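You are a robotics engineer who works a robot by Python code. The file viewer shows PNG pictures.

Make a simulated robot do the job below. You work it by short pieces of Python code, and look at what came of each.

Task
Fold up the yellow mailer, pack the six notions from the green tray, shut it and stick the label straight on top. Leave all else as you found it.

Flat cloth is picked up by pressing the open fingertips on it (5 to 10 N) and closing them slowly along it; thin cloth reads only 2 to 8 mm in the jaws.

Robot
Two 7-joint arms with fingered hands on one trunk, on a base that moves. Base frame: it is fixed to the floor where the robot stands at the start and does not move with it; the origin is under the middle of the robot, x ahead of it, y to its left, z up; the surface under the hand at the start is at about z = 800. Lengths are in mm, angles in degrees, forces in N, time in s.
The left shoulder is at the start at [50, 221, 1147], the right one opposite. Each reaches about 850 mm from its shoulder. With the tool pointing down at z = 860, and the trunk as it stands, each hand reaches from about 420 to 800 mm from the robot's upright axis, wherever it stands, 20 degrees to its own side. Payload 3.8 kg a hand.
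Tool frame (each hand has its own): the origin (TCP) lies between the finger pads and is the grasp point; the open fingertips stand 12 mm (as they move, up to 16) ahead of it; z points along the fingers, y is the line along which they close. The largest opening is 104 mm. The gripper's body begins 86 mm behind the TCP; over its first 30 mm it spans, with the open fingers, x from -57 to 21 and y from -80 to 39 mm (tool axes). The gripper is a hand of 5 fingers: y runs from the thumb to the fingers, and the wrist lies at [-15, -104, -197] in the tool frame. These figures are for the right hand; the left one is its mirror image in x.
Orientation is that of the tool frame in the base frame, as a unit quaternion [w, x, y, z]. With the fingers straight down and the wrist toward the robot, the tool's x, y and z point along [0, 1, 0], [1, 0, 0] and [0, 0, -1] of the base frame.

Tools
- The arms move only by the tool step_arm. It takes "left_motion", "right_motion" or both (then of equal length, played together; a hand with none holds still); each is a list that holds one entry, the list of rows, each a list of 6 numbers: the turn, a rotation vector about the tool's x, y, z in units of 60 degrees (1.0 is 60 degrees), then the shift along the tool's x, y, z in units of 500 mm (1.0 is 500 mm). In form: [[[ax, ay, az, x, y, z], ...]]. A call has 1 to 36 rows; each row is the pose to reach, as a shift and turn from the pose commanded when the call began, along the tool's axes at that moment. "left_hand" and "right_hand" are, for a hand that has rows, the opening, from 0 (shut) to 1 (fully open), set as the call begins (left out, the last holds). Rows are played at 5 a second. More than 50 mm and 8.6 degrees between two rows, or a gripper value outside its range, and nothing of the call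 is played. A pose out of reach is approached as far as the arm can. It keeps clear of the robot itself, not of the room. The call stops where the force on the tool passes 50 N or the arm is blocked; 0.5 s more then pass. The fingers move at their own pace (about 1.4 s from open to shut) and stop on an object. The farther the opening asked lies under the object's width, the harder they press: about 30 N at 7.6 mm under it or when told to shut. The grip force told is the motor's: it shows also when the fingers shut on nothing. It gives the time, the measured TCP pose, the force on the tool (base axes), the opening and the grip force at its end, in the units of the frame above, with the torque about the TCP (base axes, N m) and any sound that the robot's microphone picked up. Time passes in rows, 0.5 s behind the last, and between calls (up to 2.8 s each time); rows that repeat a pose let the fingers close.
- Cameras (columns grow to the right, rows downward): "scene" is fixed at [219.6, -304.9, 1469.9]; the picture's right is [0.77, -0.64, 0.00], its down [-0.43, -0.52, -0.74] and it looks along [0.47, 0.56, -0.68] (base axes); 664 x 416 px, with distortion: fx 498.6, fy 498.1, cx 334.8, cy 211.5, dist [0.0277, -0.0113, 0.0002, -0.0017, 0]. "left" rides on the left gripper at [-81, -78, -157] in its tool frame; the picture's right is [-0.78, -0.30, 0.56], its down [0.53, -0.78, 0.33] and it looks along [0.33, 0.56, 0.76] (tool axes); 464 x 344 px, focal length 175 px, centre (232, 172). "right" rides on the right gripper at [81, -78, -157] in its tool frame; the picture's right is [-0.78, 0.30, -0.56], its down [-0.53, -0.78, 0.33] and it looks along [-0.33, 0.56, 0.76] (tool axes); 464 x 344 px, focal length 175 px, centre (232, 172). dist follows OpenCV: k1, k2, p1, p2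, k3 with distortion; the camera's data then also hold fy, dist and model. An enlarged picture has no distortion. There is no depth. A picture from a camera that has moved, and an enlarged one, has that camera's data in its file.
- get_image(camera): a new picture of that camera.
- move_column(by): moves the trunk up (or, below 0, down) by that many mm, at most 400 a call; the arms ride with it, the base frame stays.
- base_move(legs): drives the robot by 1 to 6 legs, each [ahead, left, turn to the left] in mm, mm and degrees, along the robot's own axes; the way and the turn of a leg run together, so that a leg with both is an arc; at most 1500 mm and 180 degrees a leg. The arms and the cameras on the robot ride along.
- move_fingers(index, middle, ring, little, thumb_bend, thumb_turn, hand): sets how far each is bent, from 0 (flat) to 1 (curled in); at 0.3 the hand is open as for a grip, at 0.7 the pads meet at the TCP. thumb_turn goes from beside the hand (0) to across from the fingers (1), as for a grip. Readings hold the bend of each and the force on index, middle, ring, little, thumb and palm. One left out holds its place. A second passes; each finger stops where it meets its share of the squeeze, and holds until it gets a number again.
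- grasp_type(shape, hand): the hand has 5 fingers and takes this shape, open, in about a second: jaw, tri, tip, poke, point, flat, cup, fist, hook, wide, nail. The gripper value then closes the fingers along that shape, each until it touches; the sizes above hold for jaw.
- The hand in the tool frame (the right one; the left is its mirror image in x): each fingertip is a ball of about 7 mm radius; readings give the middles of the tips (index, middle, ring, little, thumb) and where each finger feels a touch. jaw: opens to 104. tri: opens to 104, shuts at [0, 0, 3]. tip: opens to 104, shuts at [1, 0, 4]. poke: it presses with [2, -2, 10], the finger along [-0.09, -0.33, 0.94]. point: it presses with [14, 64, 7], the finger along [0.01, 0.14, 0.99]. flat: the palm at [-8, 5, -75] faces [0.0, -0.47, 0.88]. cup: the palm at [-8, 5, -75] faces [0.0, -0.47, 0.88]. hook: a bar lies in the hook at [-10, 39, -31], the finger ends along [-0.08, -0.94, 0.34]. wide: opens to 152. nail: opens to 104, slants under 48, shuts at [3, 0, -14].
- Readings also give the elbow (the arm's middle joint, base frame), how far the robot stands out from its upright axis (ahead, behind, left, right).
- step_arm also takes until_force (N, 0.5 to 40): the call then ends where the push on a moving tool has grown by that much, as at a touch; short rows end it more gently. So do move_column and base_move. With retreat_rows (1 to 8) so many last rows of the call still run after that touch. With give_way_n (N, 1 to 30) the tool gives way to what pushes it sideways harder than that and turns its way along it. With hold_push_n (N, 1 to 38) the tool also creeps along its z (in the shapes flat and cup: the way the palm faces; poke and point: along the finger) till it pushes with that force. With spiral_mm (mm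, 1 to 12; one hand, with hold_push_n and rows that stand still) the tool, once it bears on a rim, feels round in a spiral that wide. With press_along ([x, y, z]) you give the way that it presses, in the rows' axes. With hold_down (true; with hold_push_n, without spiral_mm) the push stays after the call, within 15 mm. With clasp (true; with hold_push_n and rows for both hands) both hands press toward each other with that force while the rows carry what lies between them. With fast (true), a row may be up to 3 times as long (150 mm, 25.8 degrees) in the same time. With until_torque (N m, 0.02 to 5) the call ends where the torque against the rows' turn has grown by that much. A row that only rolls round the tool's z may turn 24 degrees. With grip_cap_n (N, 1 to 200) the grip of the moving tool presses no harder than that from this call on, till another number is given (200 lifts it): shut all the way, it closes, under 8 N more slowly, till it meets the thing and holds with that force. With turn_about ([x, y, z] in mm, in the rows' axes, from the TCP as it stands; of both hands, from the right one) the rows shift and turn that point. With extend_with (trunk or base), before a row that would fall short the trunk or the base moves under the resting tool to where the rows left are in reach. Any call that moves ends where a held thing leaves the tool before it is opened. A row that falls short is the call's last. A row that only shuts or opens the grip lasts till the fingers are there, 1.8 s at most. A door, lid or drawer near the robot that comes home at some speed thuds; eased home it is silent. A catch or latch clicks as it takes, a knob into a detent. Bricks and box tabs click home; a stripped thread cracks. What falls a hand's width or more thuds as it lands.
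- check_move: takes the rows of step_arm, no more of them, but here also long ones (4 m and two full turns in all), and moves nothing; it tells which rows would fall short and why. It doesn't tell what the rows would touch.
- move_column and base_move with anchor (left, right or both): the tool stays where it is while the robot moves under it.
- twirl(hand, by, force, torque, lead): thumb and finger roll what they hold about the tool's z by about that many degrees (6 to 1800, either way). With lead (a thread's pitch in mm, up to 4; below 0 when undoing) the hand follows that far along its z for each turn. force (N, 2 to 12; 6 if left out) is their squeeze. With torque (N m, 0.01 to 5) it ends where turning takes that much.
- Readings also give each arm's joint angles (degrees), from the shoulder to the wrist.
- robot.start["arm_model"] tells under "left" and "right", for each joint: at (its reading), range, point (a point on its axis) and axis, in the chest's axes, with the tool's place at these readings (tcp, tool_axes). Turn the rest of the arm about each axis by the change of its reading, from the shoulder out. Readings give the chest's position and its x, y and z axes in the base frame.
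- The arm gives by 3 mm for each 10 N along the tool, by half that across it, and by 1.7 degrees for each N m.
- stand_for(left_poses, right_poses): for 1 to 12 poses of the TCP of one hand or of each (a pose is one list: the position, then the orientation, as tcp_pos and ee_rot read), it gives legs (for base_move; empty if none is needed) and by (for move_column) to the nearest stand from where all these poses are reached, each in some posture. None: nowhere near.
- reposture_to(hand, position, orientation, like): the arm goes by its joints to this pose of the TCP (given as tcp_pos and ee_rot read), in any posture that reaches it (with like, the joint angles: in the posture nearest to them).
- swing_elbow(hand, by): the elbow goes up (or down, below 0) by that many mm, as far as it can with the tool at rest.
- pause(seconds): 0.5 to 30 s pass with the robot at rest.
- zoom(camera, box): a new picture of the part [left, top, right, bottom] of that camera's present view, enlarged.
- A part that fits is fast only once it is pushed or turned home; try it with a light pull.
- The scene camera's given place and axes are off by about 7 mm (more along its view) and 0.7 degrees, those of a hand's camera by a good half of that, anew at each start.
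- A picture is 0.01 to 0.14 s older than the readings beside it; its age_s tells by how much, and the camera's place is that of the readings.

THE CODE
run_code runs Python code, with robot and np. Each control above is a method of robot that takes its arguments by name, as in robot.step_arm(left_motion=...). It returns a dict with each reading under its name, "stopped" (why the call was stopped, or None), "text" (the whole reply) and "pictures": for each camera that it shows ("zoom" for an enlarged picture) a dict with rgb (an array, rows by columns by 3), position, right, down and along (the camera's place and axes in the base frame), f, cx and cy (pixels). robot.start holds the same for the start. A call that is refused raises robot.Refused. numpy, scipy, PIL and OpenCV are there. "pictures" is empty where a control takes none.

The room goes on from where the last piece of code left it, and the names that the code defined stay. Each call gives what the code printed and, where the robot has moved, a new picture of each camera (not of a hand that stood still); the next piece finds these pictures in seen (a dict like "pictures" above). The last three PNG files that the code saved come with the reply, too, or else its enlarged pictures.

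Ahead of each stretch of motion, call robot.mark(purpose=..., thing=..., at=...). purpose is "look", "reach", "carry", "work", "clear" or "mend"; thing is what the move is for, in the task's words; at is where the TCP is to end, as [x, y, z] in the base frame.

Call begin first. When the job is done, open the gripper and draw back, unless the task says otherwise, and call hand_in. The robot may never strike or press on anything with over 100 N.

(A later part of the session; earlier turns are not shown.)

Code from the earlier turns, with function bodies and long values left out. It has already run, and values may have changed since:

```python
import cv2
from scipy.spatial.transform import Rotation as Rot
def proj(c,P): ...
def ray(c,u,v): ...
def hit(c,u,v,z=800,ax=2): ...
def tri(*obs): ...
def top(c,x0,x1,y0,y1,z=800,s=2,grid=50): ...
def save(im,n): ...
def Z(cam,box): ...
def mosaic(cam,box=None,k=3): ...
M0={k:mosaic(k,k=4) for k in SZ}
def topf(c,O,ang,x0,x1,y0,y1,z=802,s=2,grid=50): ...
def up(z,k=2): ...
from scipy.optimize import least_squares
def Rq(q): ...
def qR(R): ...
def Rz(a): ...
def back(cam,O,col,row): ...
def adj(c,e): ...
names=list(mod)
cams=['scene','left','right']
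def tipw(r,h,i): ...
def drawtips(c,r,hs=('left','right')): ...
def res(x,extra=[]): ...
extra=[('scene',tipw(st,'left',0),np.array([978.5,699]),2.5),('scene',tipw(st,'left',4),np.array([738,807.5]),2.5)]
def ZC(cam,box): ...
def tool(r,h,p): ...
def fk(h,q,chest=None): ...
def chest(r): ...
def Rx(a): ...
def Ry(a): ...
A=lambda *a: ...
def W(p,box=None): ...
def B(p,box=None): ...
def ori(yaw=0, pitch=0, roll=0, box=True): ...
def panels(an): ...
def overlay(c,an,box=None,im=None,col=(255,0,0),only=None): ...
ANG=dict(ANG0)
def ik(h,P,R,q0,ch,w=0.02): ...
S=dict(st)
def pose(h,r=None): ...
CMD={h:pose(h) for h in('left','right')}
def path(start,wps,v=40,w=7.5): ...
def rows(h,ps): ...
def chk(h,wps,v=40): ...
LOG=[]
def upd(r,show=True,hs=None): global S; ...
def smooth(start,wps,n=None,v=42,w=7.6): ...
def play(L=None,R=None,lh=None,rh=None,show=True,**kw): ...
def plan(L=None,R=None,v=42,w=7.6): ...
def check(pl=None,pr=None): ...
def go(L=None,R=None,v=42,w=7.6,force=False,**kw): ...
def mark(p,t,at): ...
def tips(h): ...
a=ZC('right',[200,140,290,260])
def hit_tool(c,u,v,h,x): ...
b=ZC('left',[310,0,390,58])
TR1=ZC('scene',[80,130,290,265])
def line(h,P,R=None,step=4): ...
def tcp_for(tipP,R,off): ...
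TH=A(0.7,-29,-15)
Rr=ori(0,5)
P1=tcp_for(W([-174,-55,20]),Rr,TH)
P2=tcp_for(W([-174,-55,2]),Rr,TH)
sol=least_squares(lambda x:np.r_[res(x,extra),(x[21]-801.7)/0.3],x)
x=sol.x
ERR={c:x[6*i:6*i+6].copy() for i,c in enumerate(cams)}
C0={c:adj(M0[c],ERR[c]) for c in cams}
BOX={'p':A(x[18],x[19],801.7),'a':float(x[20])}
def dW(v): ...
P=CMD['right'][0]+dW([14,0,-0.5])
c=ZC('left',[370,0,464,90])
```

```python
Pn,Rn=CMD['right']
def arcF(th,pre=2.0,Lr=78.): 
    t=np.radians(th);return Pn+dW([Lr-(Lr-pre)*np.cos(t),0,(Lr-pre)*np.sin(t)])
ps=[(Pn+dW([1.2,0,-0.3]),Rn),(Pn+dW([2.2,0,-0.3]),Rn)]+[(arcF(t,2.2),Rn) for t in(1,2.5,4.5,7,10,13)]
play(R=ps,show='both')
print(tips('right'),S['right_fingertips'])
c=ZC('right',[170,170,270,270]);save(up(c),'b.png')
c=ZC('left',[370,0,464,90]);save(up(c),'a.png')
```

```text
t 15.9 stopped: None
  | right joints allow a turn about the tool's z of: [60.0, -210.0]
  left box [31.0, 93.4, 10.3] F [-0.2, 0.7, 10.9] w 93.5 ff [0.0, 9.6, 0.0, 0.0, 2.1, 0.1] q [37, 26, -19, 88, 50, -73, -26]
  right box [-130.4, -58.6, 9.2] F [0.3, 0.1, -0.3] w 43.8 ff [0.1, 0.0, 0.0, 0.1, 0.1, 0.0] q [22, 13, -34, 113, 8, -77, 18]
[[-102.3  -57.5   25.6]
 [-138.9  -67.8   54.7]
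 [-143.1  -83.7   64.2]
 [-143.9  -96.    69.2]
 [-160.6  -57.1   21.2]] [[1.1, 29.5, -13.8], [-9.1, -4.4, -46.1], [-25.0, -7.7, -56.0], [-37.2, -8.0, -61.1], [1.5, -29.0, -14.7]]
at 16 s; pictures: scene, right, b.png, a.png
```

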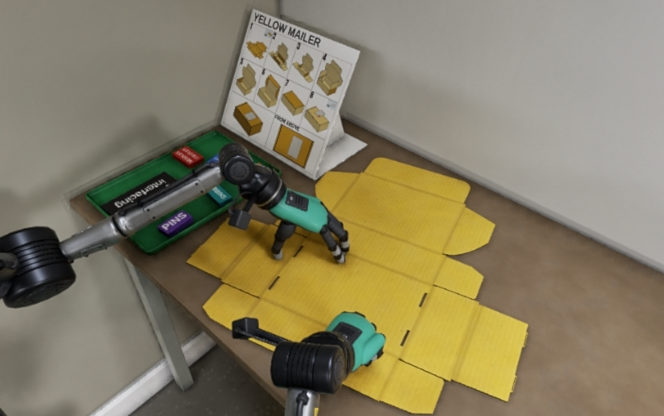

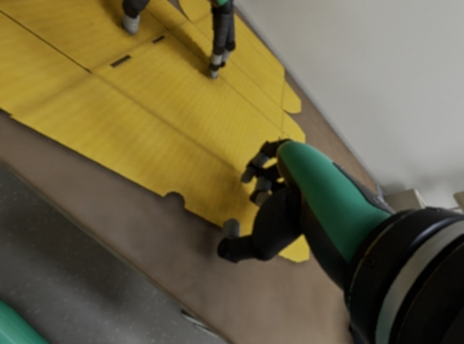

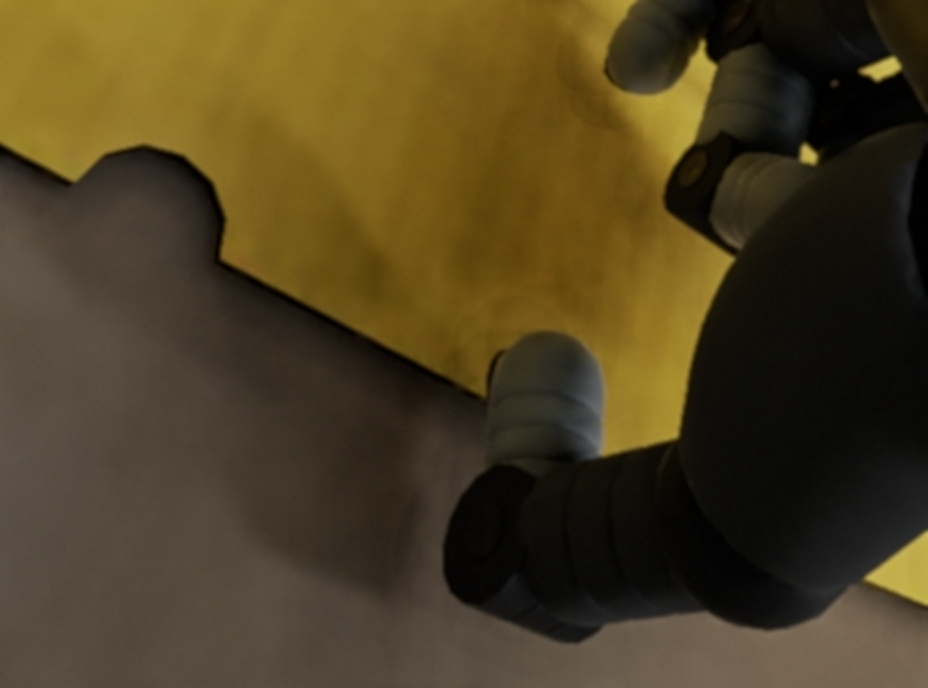

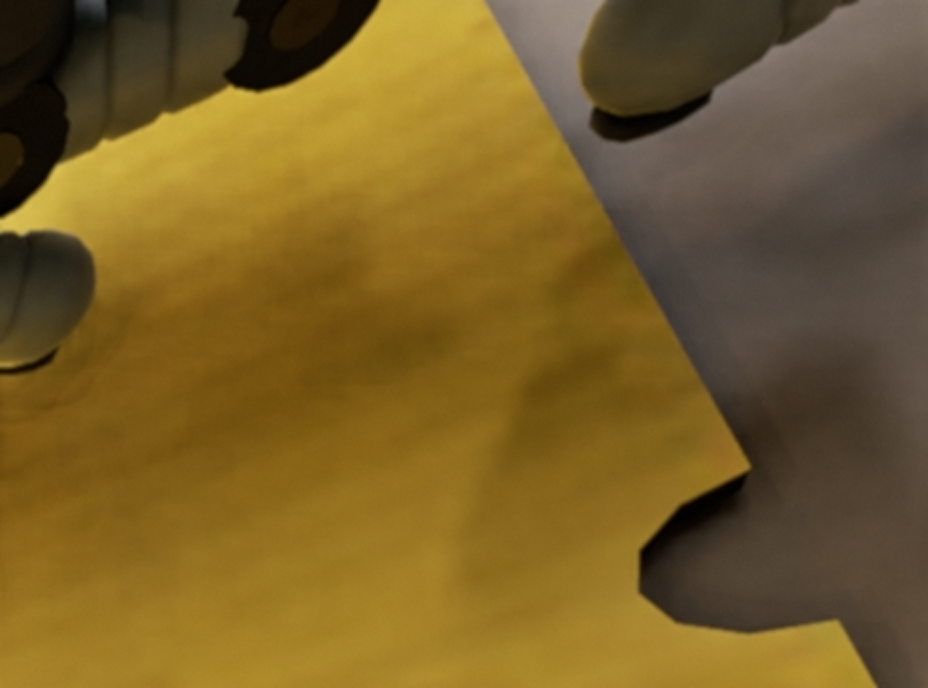

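```python
from scipy.ndimage import map_coordinates
def MC(cam,box=None,k=3): return adj(mosaic(cam,box,k),ERR[cam])
def yel(im):
    f=im.astype(np.float32);return (np.minimum(f[...,0],f[...,1]*1.25)-f[...,2])/(f.sum(-1)/3+25)
def fit_edges(cs,an,box,free=(),use=None,it=4,R0_=10,pose_free=True,verbose=True):
    an=dict(an);box=dict(box);Y=[cv2.GaussianBlur(yel(c['rgb']),(0,0),0.8) for c in cs]
    def samples(an,box):
        out=[]
        for n,P in panels(an).items():
            if use and not any(n==u or(u=='slot' and n.startswith(u)) for u in use): continue
            for i in range(len(P)):
                a,b=P[i],P[(i+1)%len(P)];m=NS.setdefault((n,i),max(1,int(np.linalg.norm(b-a)/6)))
                for k in range(m): t=(k+.5)/m;out.append(np.r_[a+(b-a)*t,(b-a)/np.linalg.norm(b-a)])
        o=np.array(out);R=Rz(box['a']);return o[:,:3]@R.T+box['p'],o[:,3:]@R.T
    NS={}
    def unpack(v): 
        a2=dict(an);a2.update(zip(free,v[3:]));return a2,{'p':A(v[0],v[1],box['p'][2]),'a':v[2]}
    v0=np.r_[box['p'][:2],box['a'],[an[f] for f in free]];v=v0.copy()
    for k in range(it):
        P,D=samples(*unpack(v));T=[]
        for c,y in zip(cs,Y):
            uv=proj(c,P);t=proj(c,P+D)-uv;sc=c['f']/((P-c['position'])@c['along']);n=np.stack([-t[:,1],t[:,0]],1);n/=np.linalg.norm(n,axis=1,keepdims=True)
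            rr=max(R0_/(k+1),2.0);s=np.linspace(-1,1,61)[None,:]*rr*sc[:,None]
            g=uv[:,None,:]+s[...,None]*n[:,None,:];g=np.nan_to_num(g,nan=-99)
            pr=map_coordinates(y,[g[...,1],g[...,0]],order=1,cval=np.nan)
            d=np.abs(pr[:,4:]-pr[:,:-4]);ok=np.all(np.isfinite(d),1);d=np.nan_to_num(d);j=d.argmax(1)
            ok&=(d.max(1)>0.06)&(np.nan_to_num(pr).max(1)-np.nan_to_num(pr).min(1)>0.3)&(j>0)&(j<56)
            T.append((ok,uv+s[np.arange(len(j)),j+2][:,None]*n,n,sc))
        def f(v):
            P,_=samples(*unpack(v))
            return np.nan_to_num(np.concatenate([(((proj(c,P)-q)*n).sum(1)/sc)[ok] for c,(ok,q,n,sc) in zip(cs,T)]+[(v-v0)[:3]*(0.01 if pose_free else 100),(v-v0)[3:]*0.01]))
        s=least_squares(f,v,loss='cauchy',f_scale=0.8);v=s.x
    an,box=unpack(v)
    if verbose: print('box',np.round(v[:3],2),{f:round(an[f],1) for f in free},'n',len(s.fun),'med',round(float(np.median(np.abs(s.fun))),2))
    return an,box
sc=MC('scene',[160,130,560,416],k=3)
_,b2=fit_edges([sc],ANG,BOX);_,b1=fit_edges([C0['scene']],ANG,BOX)
save(overlay(sc,ANG,b2),'a.png')
print([ (l['clock'],l['left_tcp_pos'],l['left_fingertips'][1],l['left_fingertips'][4],l['left_ee_rot']) for l in LOG[-5:]])
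```

```text
box [589.69  82.56  21.95] {} n 207 med 0.39
box [588.1   82.93  21.51] {} n 406 med 0.33
[(4.7, [584.2, 181.5, 814.2], [11.3, 58.8, 3.2], [0.4, -59.4, 2.3], [0.004, 0.918, 0.397, 0.001]), (5.7, [584.1, 180.5, 812.9], [10.9, 59.1, 3.2], [-0.2, -59.0, 3.0], [0.008, 0.918, 0.397, 0.005]), (8.9, [583.6, 180.6, 813.2], [11.4, 59.2, 3.4], [0.0, -56.8, 1.9], [0.011, 0.918, 0.397, 0.007]), (10.9, [582.7, 181.3, 813.8], [10.8, 58.6, 2.7], [-1.4, -55.8, 1.2], [0.007, 0.918, 0.396, 0.006]), (15.9, [582.8, 180.6, 812.0], [10.5, 60.0, 3.8], [-0.9, -55.9, 1.3], [0.009, 0.917, 0.399, 0.008])]
at 18 s; pictures: a.png
```

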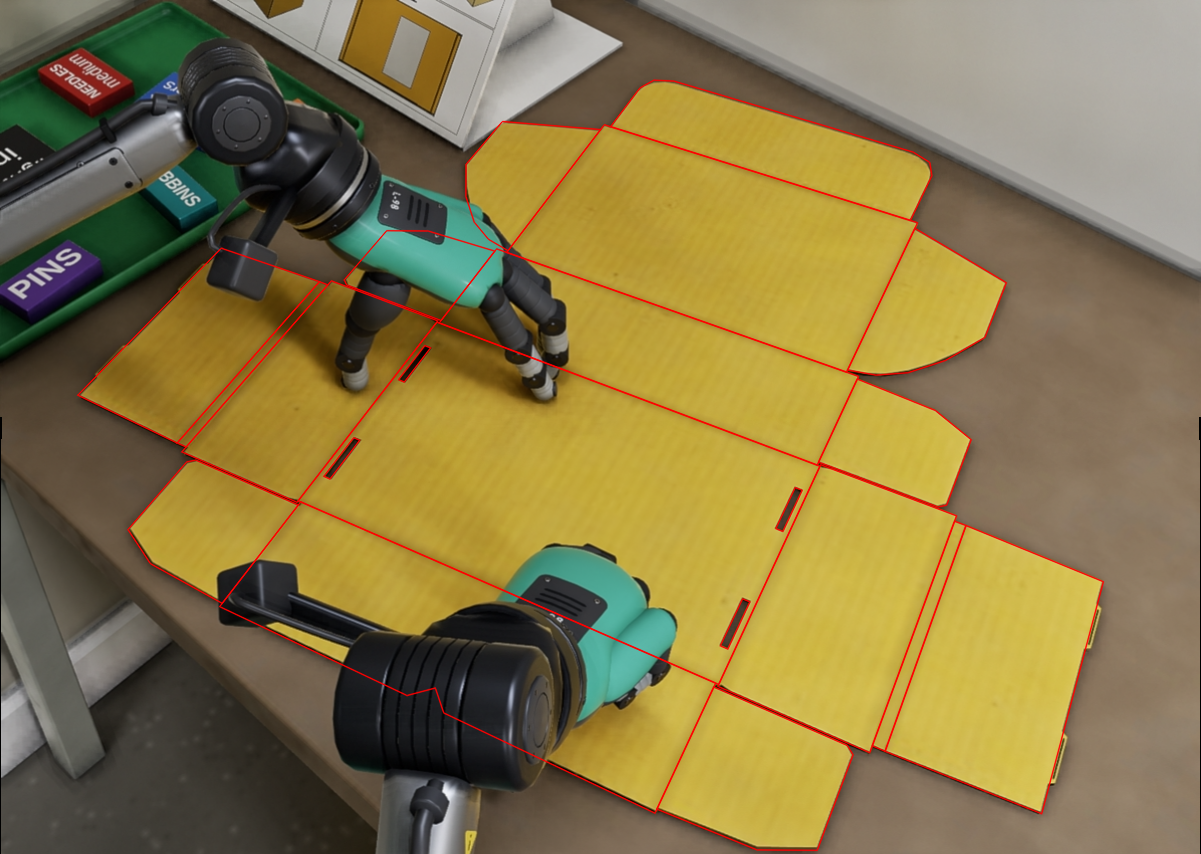

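```python
BOX=b2
mark('mend','yellow mailer',S['left_tcp_pos'])
CMD['left']=pose('left');Pl,Rl=CMD['left'];Rl2=Rl@Rx(2.0)
print(np.round(B(Pl+Rl2@A(0,-58,2))-B(Pl+Rl@A(0,-58,2)),1))
play(L=[(Pl,Rl@Rx(1.0)),(Pl,Rl2),(Pl,Rl2),(Pl,Rl2)],hold_push_n=24,hold_down=True)
CMD['right']=pose('right');Rr=ori(0,3.5)
P1=tcp_for(W([-169,-40,14]),Rr,TH);P2=tcp_for(W([-169,-40,2]),Rr,TH)
mark('mend','front wall of the mailer',P2)
play(R=path(CMD['right'],[(P1,Rr,6),(P2,Rr,2.5)]),until_force=3)
print(tips('right'))
Pn,Rn=CMD['right']
play(R=[(Pn,Rn)]*2+[(Pn+dW([d,0,0]),Rn) for d in(1.5,3,4.5,6,7.5,9,10,10)],hold_push_n=6,show='both')
print(tips('right'),S['right_fingertips'])
c=ZC('right',[170,170,270,270]);save(up(c),'b.png')
c=ZC('left',[370,0,464,90]);save(up(c),'a.png')
```

```text
[-0.   0.1  2. ]
t 19.7 stopped: None
  | left joints allow a turn about the tool's z of: [70.0, -170.0]
  left box [32.0, 92.4, 11.4] F [-1.1, 3.6, 24.7] w 101.0 ff [0.0, 22.9, 0.0, 0.1, 1.1, 0.1] q [38, 26, -20, 88, 50, -73, -26]
t 22.3 stopped: stopped in row 9 (right hand): the force on the tool changed by as much as was asked; the commanded pose now lies on the row's line, as far along as the tool got
  | right joints allow a turn about the tool's z of: [60.0, -210.0]
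  | stopped in row 9 (right hand): the force on the tool changed by as much as was asked; the commanded pose now lies on the row's line, as far along as the tool got
  right box [-138.0, -40.4, -5.7] F [-0.3, -0.3, 1.0] w 44.0 ff [1.5, 0.0, 0.0, 0.0, 0.0, 0.0] q [22, 13, -37, 112, 6, -76, 20]
   right off last row by 5.6
[[-109.4  -39.3   10. ]
 [-145.4  -49.4   40. ]
 [-149.3  -65.3   49.7]
 [-150.   -77.5   54.8]
 [-168.5  -39.6    7.2]]
t 24.5 stopped: None
  | right joints allow a turn about the tool's z of: [60.0, -200.0]
  left box [31.1, 94.2, 12.3] F [-1.5, 3.3, 22.0] w 97.4 ff [0.0, 21.8, 0.0, 0.1, 0.8, 0.1] q [38, 26, -19, 88, 50, -73, -26]
  right box [-131.9, -39.2, -6.9] F [-11.6, -0.9, 6.6] w 43.6 ff [1.8, 0.0, 0.0, 0.0, 12.8, 0.0] q [24, 12, -37, 110, 7, -77, 20]
   right off last row by 4.3
[[-102.9  -38.     7.5]
 [-139.   -48.3   38.9]
 [-142.9  -64.2   48.6]
 [-143.5  -76.4   53.6]
 [-163.5  -38.6    4.7]] [[1.3, 29.8, -12.7], [-9.1, -4.4, -46.1], [-25.0, -7.7, -56.0], [-37.2, -8.0, -61.1], [0.6, -30.9, -13.4]]
at 25 s; pictures: scene, right, left, b.png, a.png
```

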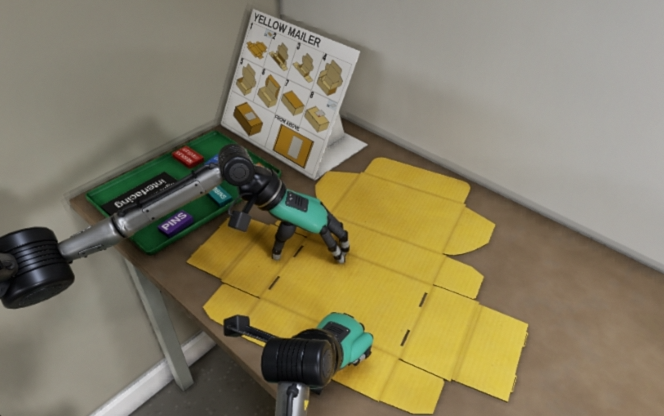

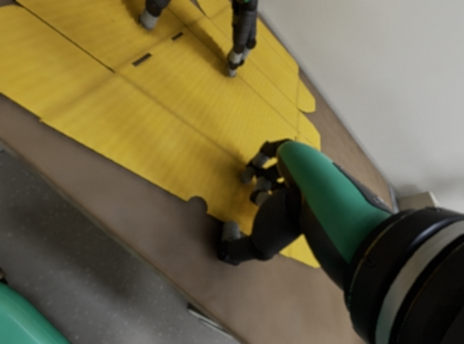

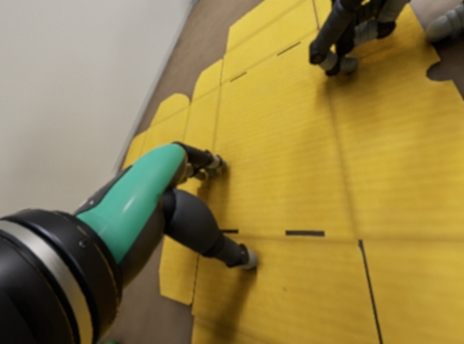

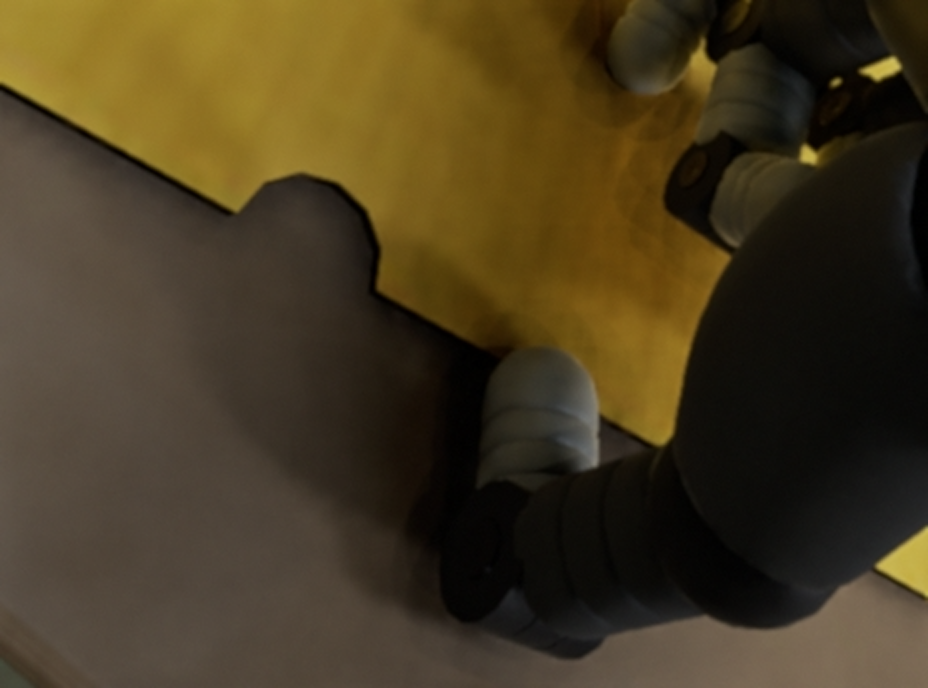

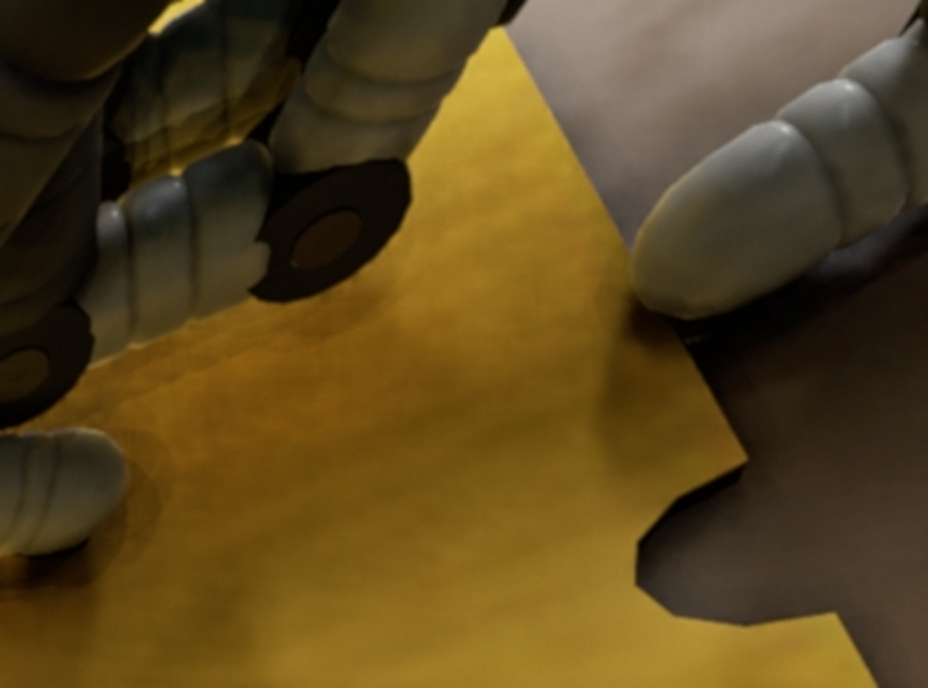

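```python
Pn,Rn=CMD['right']
ps=[]
for dz in(1.5,3,4.5,6,8,10.5,13.5,17,21):
    h=max(0,dz-3);ps.append((Pn+dW([78-np.sqrt(78**2-h*h)+min(dz,3)*0.3,0,dz]),Rn))
play(R=ps,show='both')
print(tips('right'),S['right_fingertips'])
c=ZC('right',[170,170,270,270]);save(up(c),'b.png')
c=ZC('left',[370,0,464,90]);save(up(c),'a.png')
```

```text
t 30.0 stopped: None
  | right joints allow a turn about the tool's z of: [70.0, -200.0]
  left box [34.6, 92.0, 11.2] F [0.8, 2.8, 25.3] w 95.4 ff [0.0, 21.8, 0.0, 0.0, 3.7, 0.1] q [38, 26, -20, 88, 49, -73, -26]
  right box [-124.2, -37.8, 10.1] F [-0.4, -0.3, 0.7] w 43.6 ff [0.0, 0.0, 0.0, 0.1, 0.0, 0.0] q [27, 13, -38, 110, 9, -79, 22]
[[ -96.1  -36.7   25.8]
 [-130.   -47.5   57.5]
 [-135.2  -62.8   65.6]
 [-135.8  -75.    70.6]
 [-155.1  -37.7   23.8]] [[1.1, 29.0, -14.1], [-9.7, -3.0, -47.7], [-25.0, -7.7, -56.0], [-37.2, -8.0, -61.1], [0.0, -30.0, -15.5]]
at 30 s; pictures: scene, right, left, b.png, a.png
```

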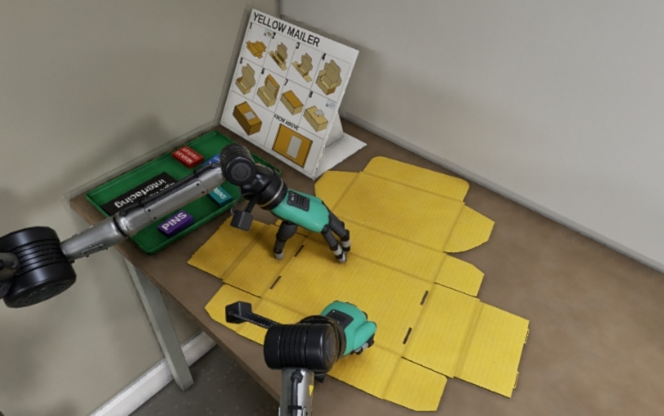

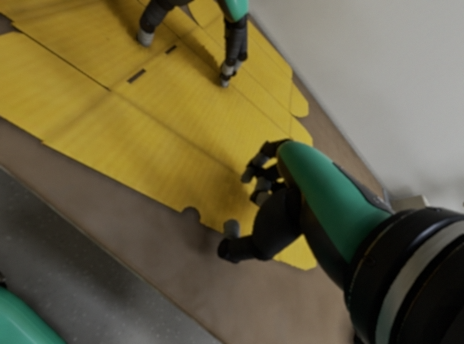

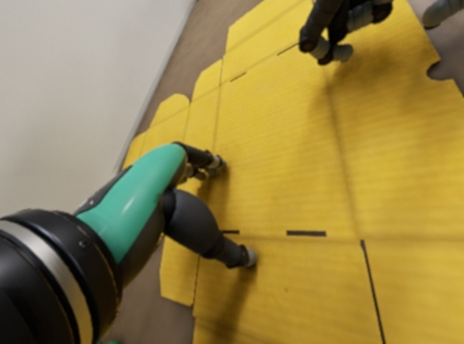

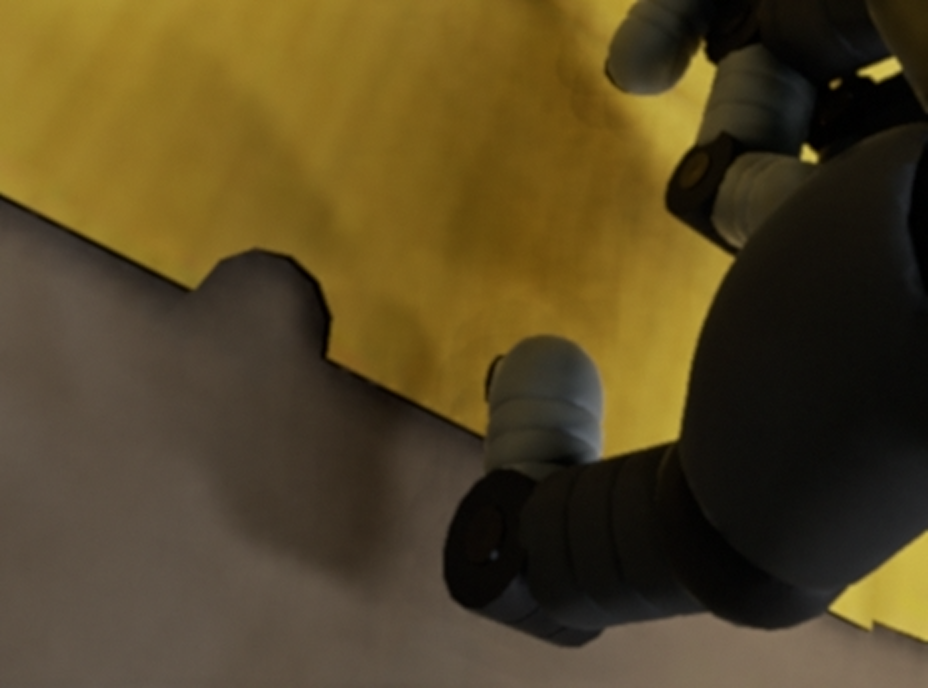

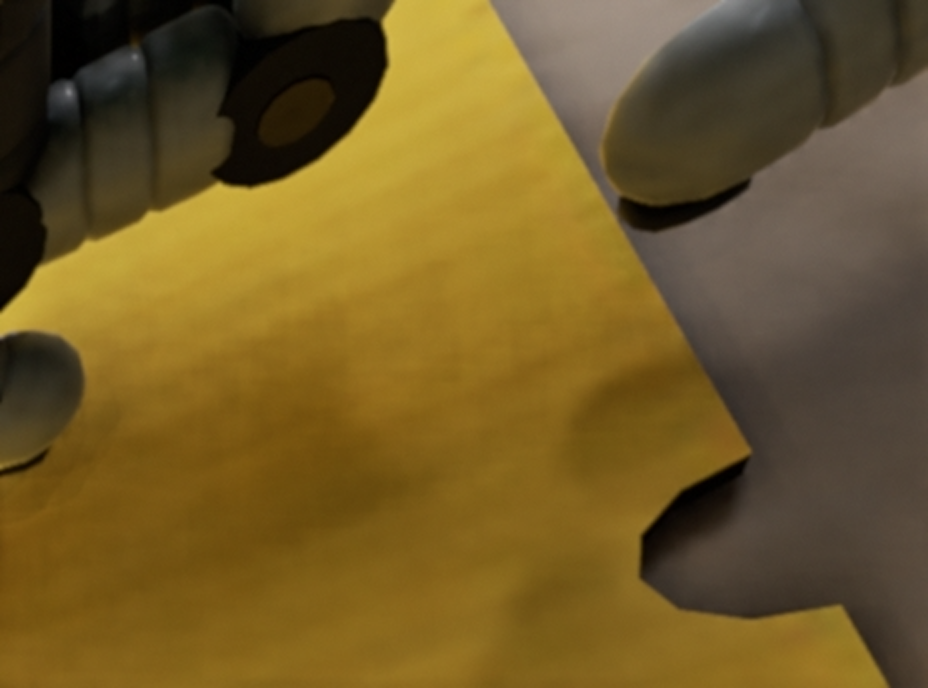

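```python
sc=MC('scene',[160,130,560,416],k=3)
_,BOX=fit_edges([sc],ANG,BOX)
cr=C0['right']
for n,(u,v) in dict(disp_corner=(192,635),disp2=(282,497),disp3=(415,797),edge1=(0,790),edge2=(423,883),tab_r=(460,170)).items(): print(n,np.round(hit(cr,700+u,300+v,800)))
cs=C0['scene']
save(top(cs,290,450,-100,660,z=800,s=1.8,grid=20),'a.png')
save(top(cr,330,750,-480,50,z=800,s=2.2,grid=20),'b.png')
c=dict(sc);c['rgb']=overlay(sc,ANG);save(top(c,650,1000,150,500,z=801,s=2),'c.png')
```

```text
box [593.26  82.63  22.78] {} n 224 med 0.27
disp_corner [ 509. -259.  800.]
disp2 [ 610. -289.  800.]
disp3 [ 485. -436.  800.]
edge1 [ 414. -195.  800.]
edge2 [ 445. -451.  800.]
tab_r [1045. -382.  800.]
at 32 s; pictures: a.png, b.png, c.png
```

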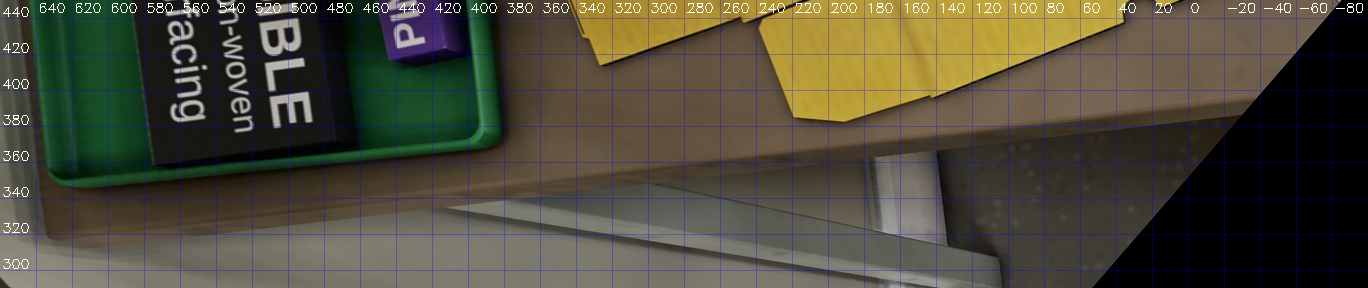

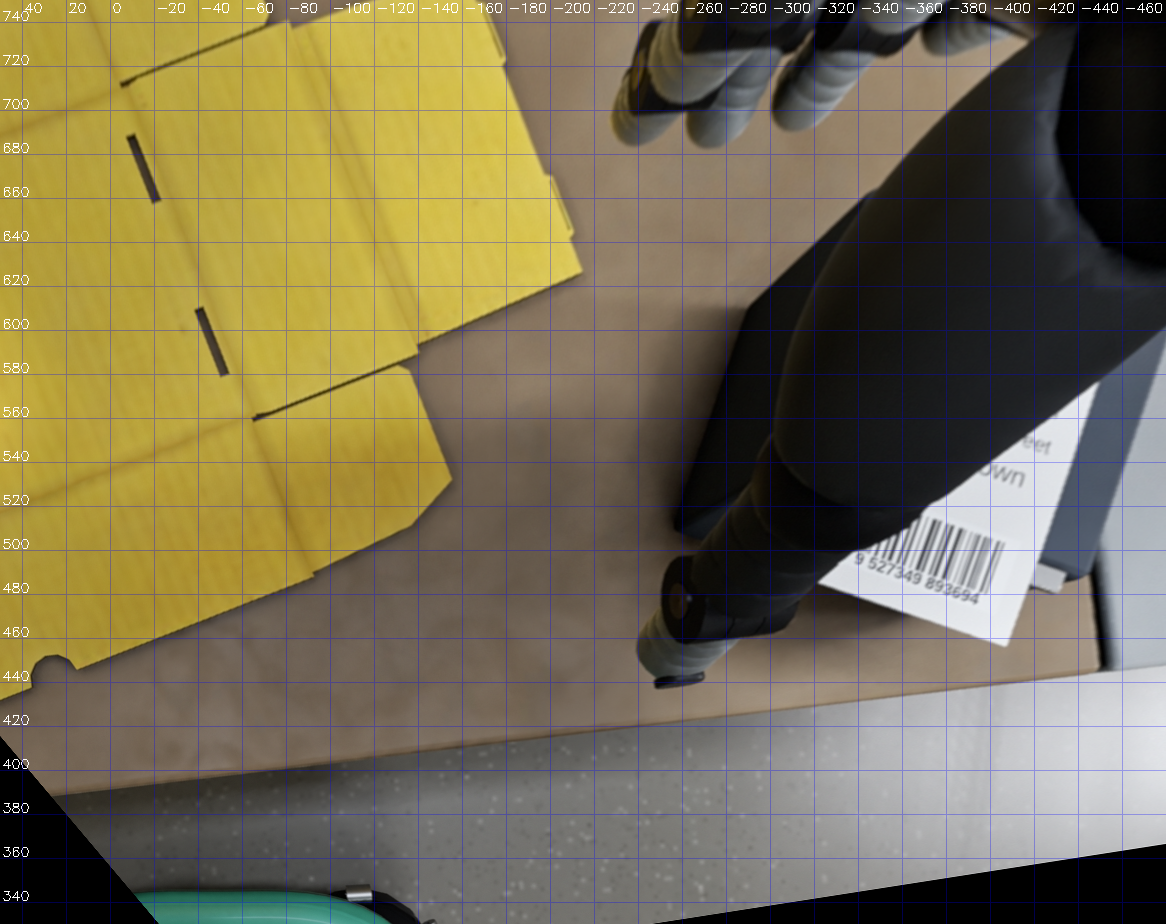

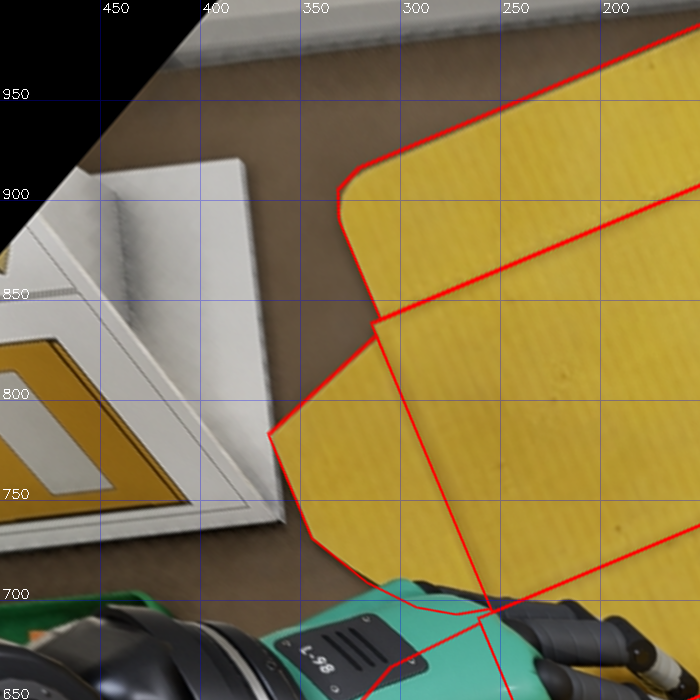

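```python
CMD['left']=pose('left');Pl,Rl=CMD['left']
def slide(P,R,b0,b1,n,ease=True):
    out=[]
    for k in range(1,n+1):
        u=k/n;u=0.4*u+0.6*(3*u*u-2*u**3)
        b={'p':b0['p']+(b1['p']-b0['p'])*u,'a':b0['a']+(b1['a']-b0['a'])*u}
        out.append((W(B(P,b0),b),Rz(b['a']-b0['a'])@R))
    return out
BT={'p':A(511,72,801.7),'a':6.0}
Rl2=Rl@Rx(-3.2)
ps=[(Pl,Rl@Rx(-1.6)),(Pl,Rl2)]+slide(Pl,Rl2,BOX,BT,12)
print(check(ps))
mark('carry','yellow mailer',ps[-1][0])
play(L=ps+[ps[-1]],hold_push_n=14,hold_down=True)
sc=MC('scene',[160,130,560,416],k=3)
_,BOX=fit_edges([sc],ANG,BT,R0_=20,it=6)
save(overlay(sc,ANG),'a.png');print(tips('left'))
```

```text
every row is in reach
t 38.0 stopped: None
  | left joints allow a turn about the tool's z of: [140.0, -150.0]
  left box [-23.2, 103.2, 11.1] F [6.2, -1.3, 14.7] w 94.9 ff [0.1, 4.1, 0.0, 0.0, 9.8, 0.0] q [33, 30, -19, 94, 62, -78, -39]
box [507.45  67.69   7.29] {} n 106 med 1.16
[[ 54.4  41.4   9.6]
 [ 70.2  47.1   8.5]
 [ 86.2  53.4  13. ]
 [ 98.6  61.8  31.2]
 [ 13.8 149.2   8.8]]
at 38 s; pictures: scene, left, a.png
```

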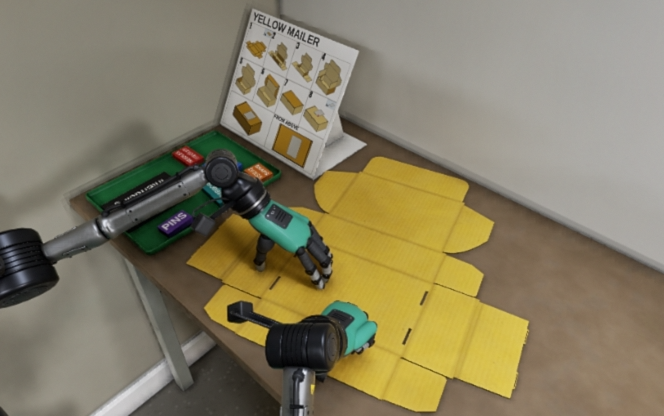

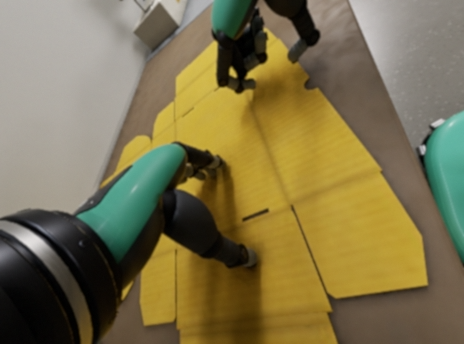

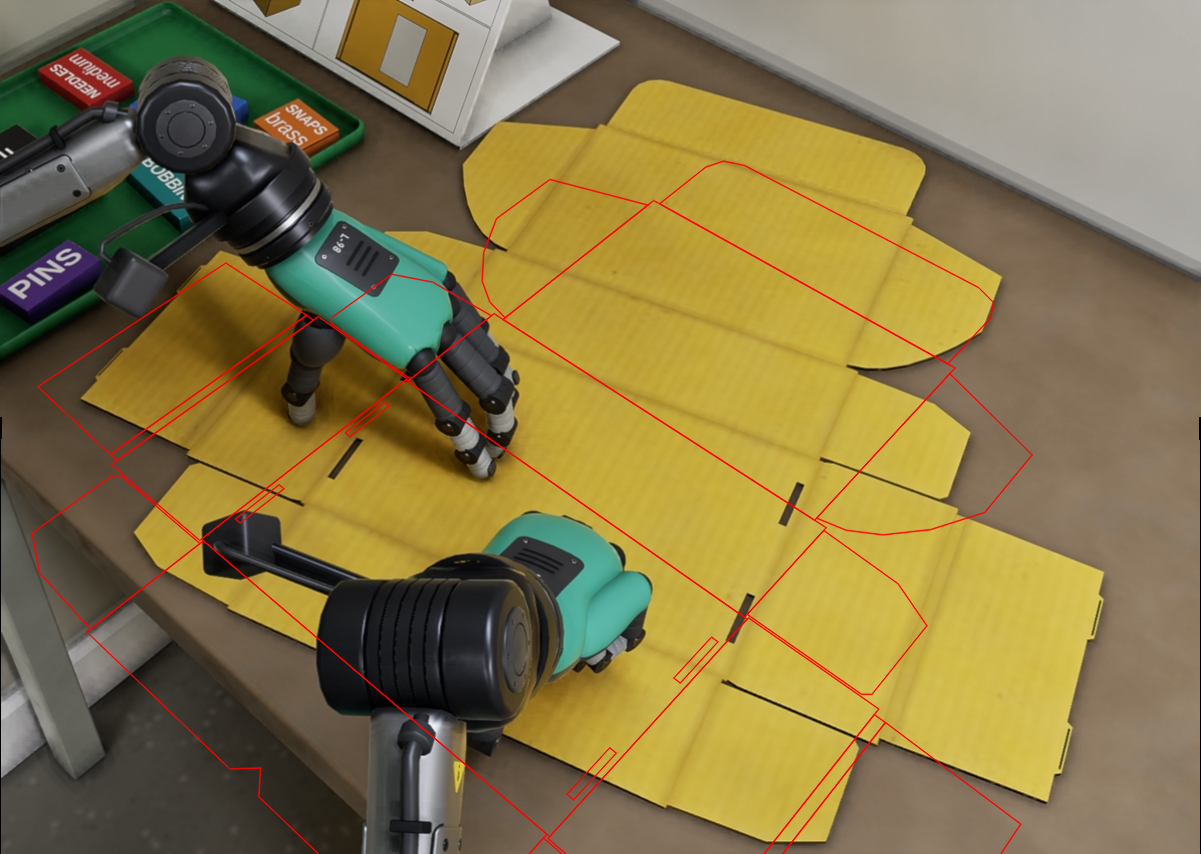

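```python
_,BOX=fit_edges([sc],ANG,{'p':A(593.26,82.63,801.7),'a':22.78})
CMD['left']=pose('left');CMD['right']=pose('right')
IDX=A(1.1,29.3,-14);MIDL=A(11.3,58.8,3.2)
Rl=ori(0,-5);Rr=ori(0,-6)
Pl=tcp_for(W([75.5+11,255,11]),Rl,MIDL);Pr=tcp_for(W([75.5+12,-250,11]),Rr,IDX)
L=[(CMD['left'][0]+A(0,3,22),CMD['left'][1]),(Pl+A(0,0,25),Rl),(Pl,Rl)]
R=[(CMD['right'][0]+A(15,-10,15),CMD['right'][1]),(Pr+A(0,0,25),Rr),(Pr,Rr)]
mark('reach','yellow mailer',Pr)
go(L,R)
print(tips('left'),tips('right'))
a=ZC('left',[170,110,290,200]);b=ZC('right',[190,120,290,200]);save(np.hstack([a['rgb'],b['rgb']]),'a.png')
```

```text
box [591.95  82.48  22.78] {} n 234 med 0.32
Traceback (most recent call last):
  File "code22", line 10, in <module>
    go(L,R)
    ~~^^^^^
  File "code12", line 53, in go
    if 'fall short' in t and not force: raise RuntimeError(t)
                                        ^^^^^^^^^^^^^^^^^^^^^
RuntimeError: right hand would fall short: row 12, 13, 14 (row 12: the arm is stretched; short by 7.0 mm and 1.0 degrees; the last pose is in reach with the trunk moved by -150.0 mm; with extend_with the robot looks for a place from which the rows are in reach)
at 38 s; pictures: scene
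```

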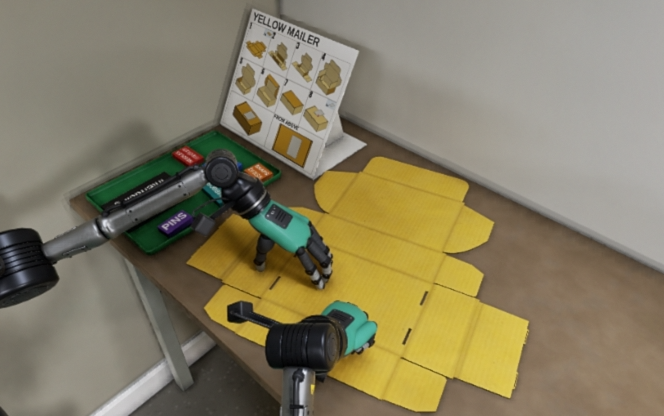

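```python
IDXO=A(1.3,58.1,3.4)
Rr=ori(-8,-2);Pr=tcp_for(W([76.5+11,-228,11]),Rr,IDXO)
R=[(CMD['right'][0]+A(15,-10,30),CMD['right'][1]),(Pr+A(0,0,25),Rr),(Pr,Rr)]
mark('reach','yellow mailer',Pr)
go(L,R,rh=1.0)
print(tips('left'),tips('right'))
a=ZC('left',[170,110,290,200]);b=ZC('right',[190,120,290,200]);save(np.hstack([a['rgb'],b['rgb']]),'a.png')
```

```text
t 42.3 stopped: None
  | left joints allow a turn about the tool's z of: [190.0, -170.0]
  | right joints allow a turn about the tool's z of: [60.0, -30.0]
  left box [26.8, 245.8, 14.7] F [-2.6, 0.9, 6.6] w 103.9 ff [0.0, 7.3, 0.0, 0.0, 0.1, 0.1] q [21, 32, -8, 108, 16, -88, 36]
  right box [29.2, -223.2, 17.3] F [0.3, 0.8, -0.2] w 98.1 ff [0.0, 0.0, 0.0, 0.0, 0.0, 0.1] q [62, 8, -33, 52, 28, -63, 5]
[[ 84.5 240.5   6.9]
 [ 84.5 257.1   6.7]
 [ 85.9 274.5  10.4]
 [ 84.9 289.   29. ]
 [-33.5 245.8  17.3]] [[  82.  -230.2   11.2]
 [  26.5 -232.6   65.1]
 [  20.4 -246.5   72.5]
 [  18.2 -259.2   78.6]
 [ -28.5 -215.5   17.4]]
at 42 s; pictures: scene, right, left, a.png
```

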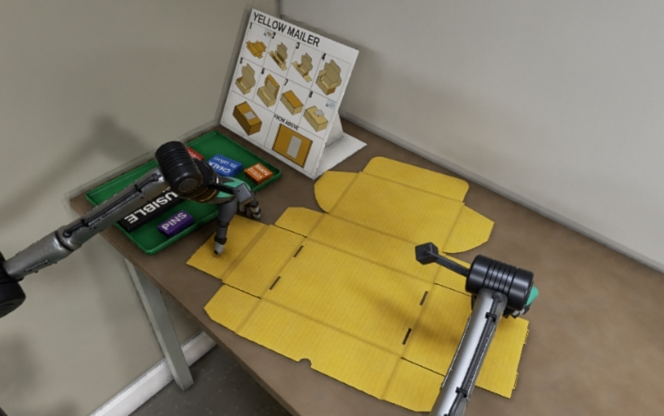

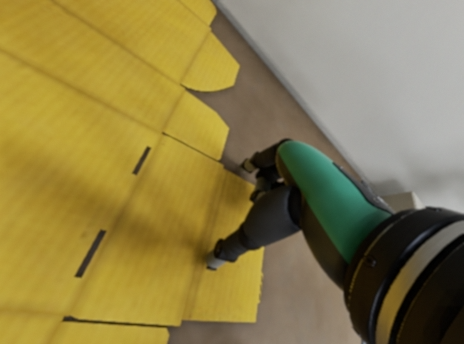

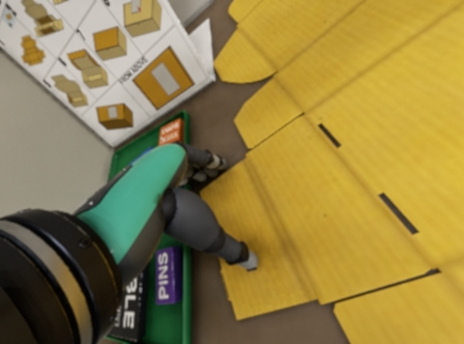

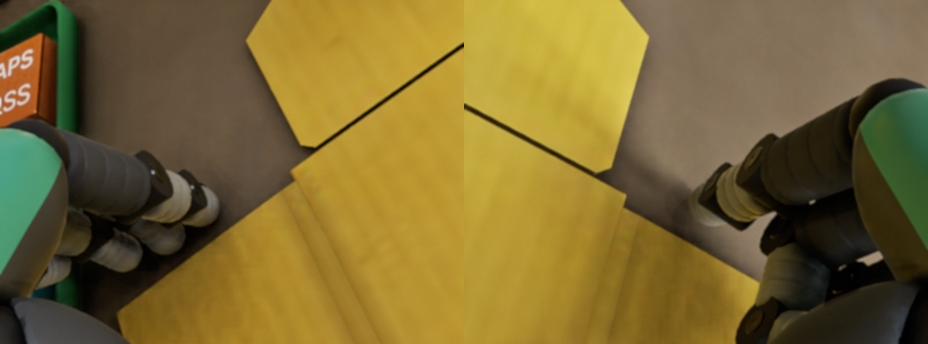

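```python
def est_cmd(h):
    P,R=pose(h);F=np.array(S[h+'_ft_force'],float);Tq=np.array(S[h+'_wrist_torque'],float)
    if np.linalg.norm(F)<1.5: return P,R
    f=R.T@F;return P-R@(f*A(.15,.15,.3)),Rot.from_rotvec(-np.radians(1.7)*Tq).as_matrix()@R
def play(L=None,R=None,lh=None,rh=None,show=True,**kw):
    a={}
    if L is not None:a['left_motion']=rows('left',L)
    if R is not None:a['right_motion']=rows('right',R)
    if lh is not None:a['left_hand']=float(lh)
    if rh is not None:a['right_hand']=float(rh)
    r=robot.step_arm(**a,**kw);upd(r,show,[h for h,p in(('left',L),('right',R)) if p is not None] if show!='both' else None)
    for h,p in(('left',L),('right',R)):
        if p is None: continue
        e=est_cmd(h);err=np.linalg.norm(p[-1][0]-e[0]);ea=np.degrees(Rot.from_matrix(e[1].T@p[-1][1]).magnitude())
        if r['stopped'] or 'hold_push_n' in kw or 'give_way_n' in kw or err>2.2 or ea>1.2:
            CMD[h]=e
            if show: print('  ',h,'off last row by',np.round(Rz(-BOX['a'])@(e[0]-p[-1][0]),1),round(ea,1))
        else: CMD[h]=p[-1]
    return r
def upd(r,show=True,hs=None):
    global S
    S=dict(S);S.update({k:v for k,v in r.items() if k!='pictures'});LOG.append({k:v for k,v in r.items() if k!='pictures'})
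    if show:
        print('t',r.get('clock'),'stopped:',r['stopped'])
        for ln in r['text'].split('\n'):
            if not ln.startswith(('left_','right_','clock','chest','trunk','robot x','stands','stopped','left joints allow','right joints allow')): print('  |',ln)
        for h in hs or('left','right'):
            print(' ',h,'box',np.round(B(S[h+'_tcp_pos']),1).tolist(),'F',np.round(Rz(-BOX['a'])@S[h+'_ft_force'],1).tolist(),'w',S[h+'_gripper_width'],'ff',S[h+'_finger forces'],'q',np.round(S[h+'_joint angles']).astype(int).tolist())
    return r
CMD={h:est_cmd(h) for h in CMD}
BT={'p':A(511,70,801.7),'a':6.75}
Pl,Rl=CMD['left'];Pr,Rr=CMD['right']
pl=[(Pl,Rl),(Pl+dW([-1,0,0]),Rl),(Pl+dW([-3,0,0]),Rl)]+slide(Pl+dW([-4,0,0]),Rl,BOX,BT,12)
pr=[(Pr+dW([1.5,0,-2.5]),Rr),(Pr+dW([1.5,0,-4.5]),Rr),(Pr+dW([0,0,-5]),Rr)]+slide(Pr+dW([-1,0,-5]),Rr,BOX,BT,12)
print(check(pl,pr))
mark('carry','yellow mailer',pr[-1][0])
play(L=pl,R=pr,hold_push_n=4)
sc=MC('scene',[160,130,560,416],k=3)
_,bx=fit_edges([sc],ANG,BT,R0_=20,it=6)
save(overlay(sc,ANG,bx),'a.png')
```

```text
every row is in reach
t 47.9 stopped: None
  left box [9.8, 250.3, 14.8] F [1.7, 1.4, 4.4] w 104.0 ff [0.0, 4.7, 0.0, 0.1, 0.0, 0.1] q [16, 36, -4, 111, 27, -83, 22]
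  right box [-114.8, -202.7, 6.8] F [1.8, -0.1, 4.1] w 101.7 ff [1.5, 0.0, 0.0, 0.1, 2.0, 0.0] q [35, 23, -30, 100, 15, -82, 33]
   left off last row by [-1.1  0.6  0.7] 0.3
   right off last row by [-1.1 -0.2 -6.7] 0.3
box [516.36  71.58   7.35] {} n 319 med 0.45
at 48 s; pictures: scene, right, left, a.png
```

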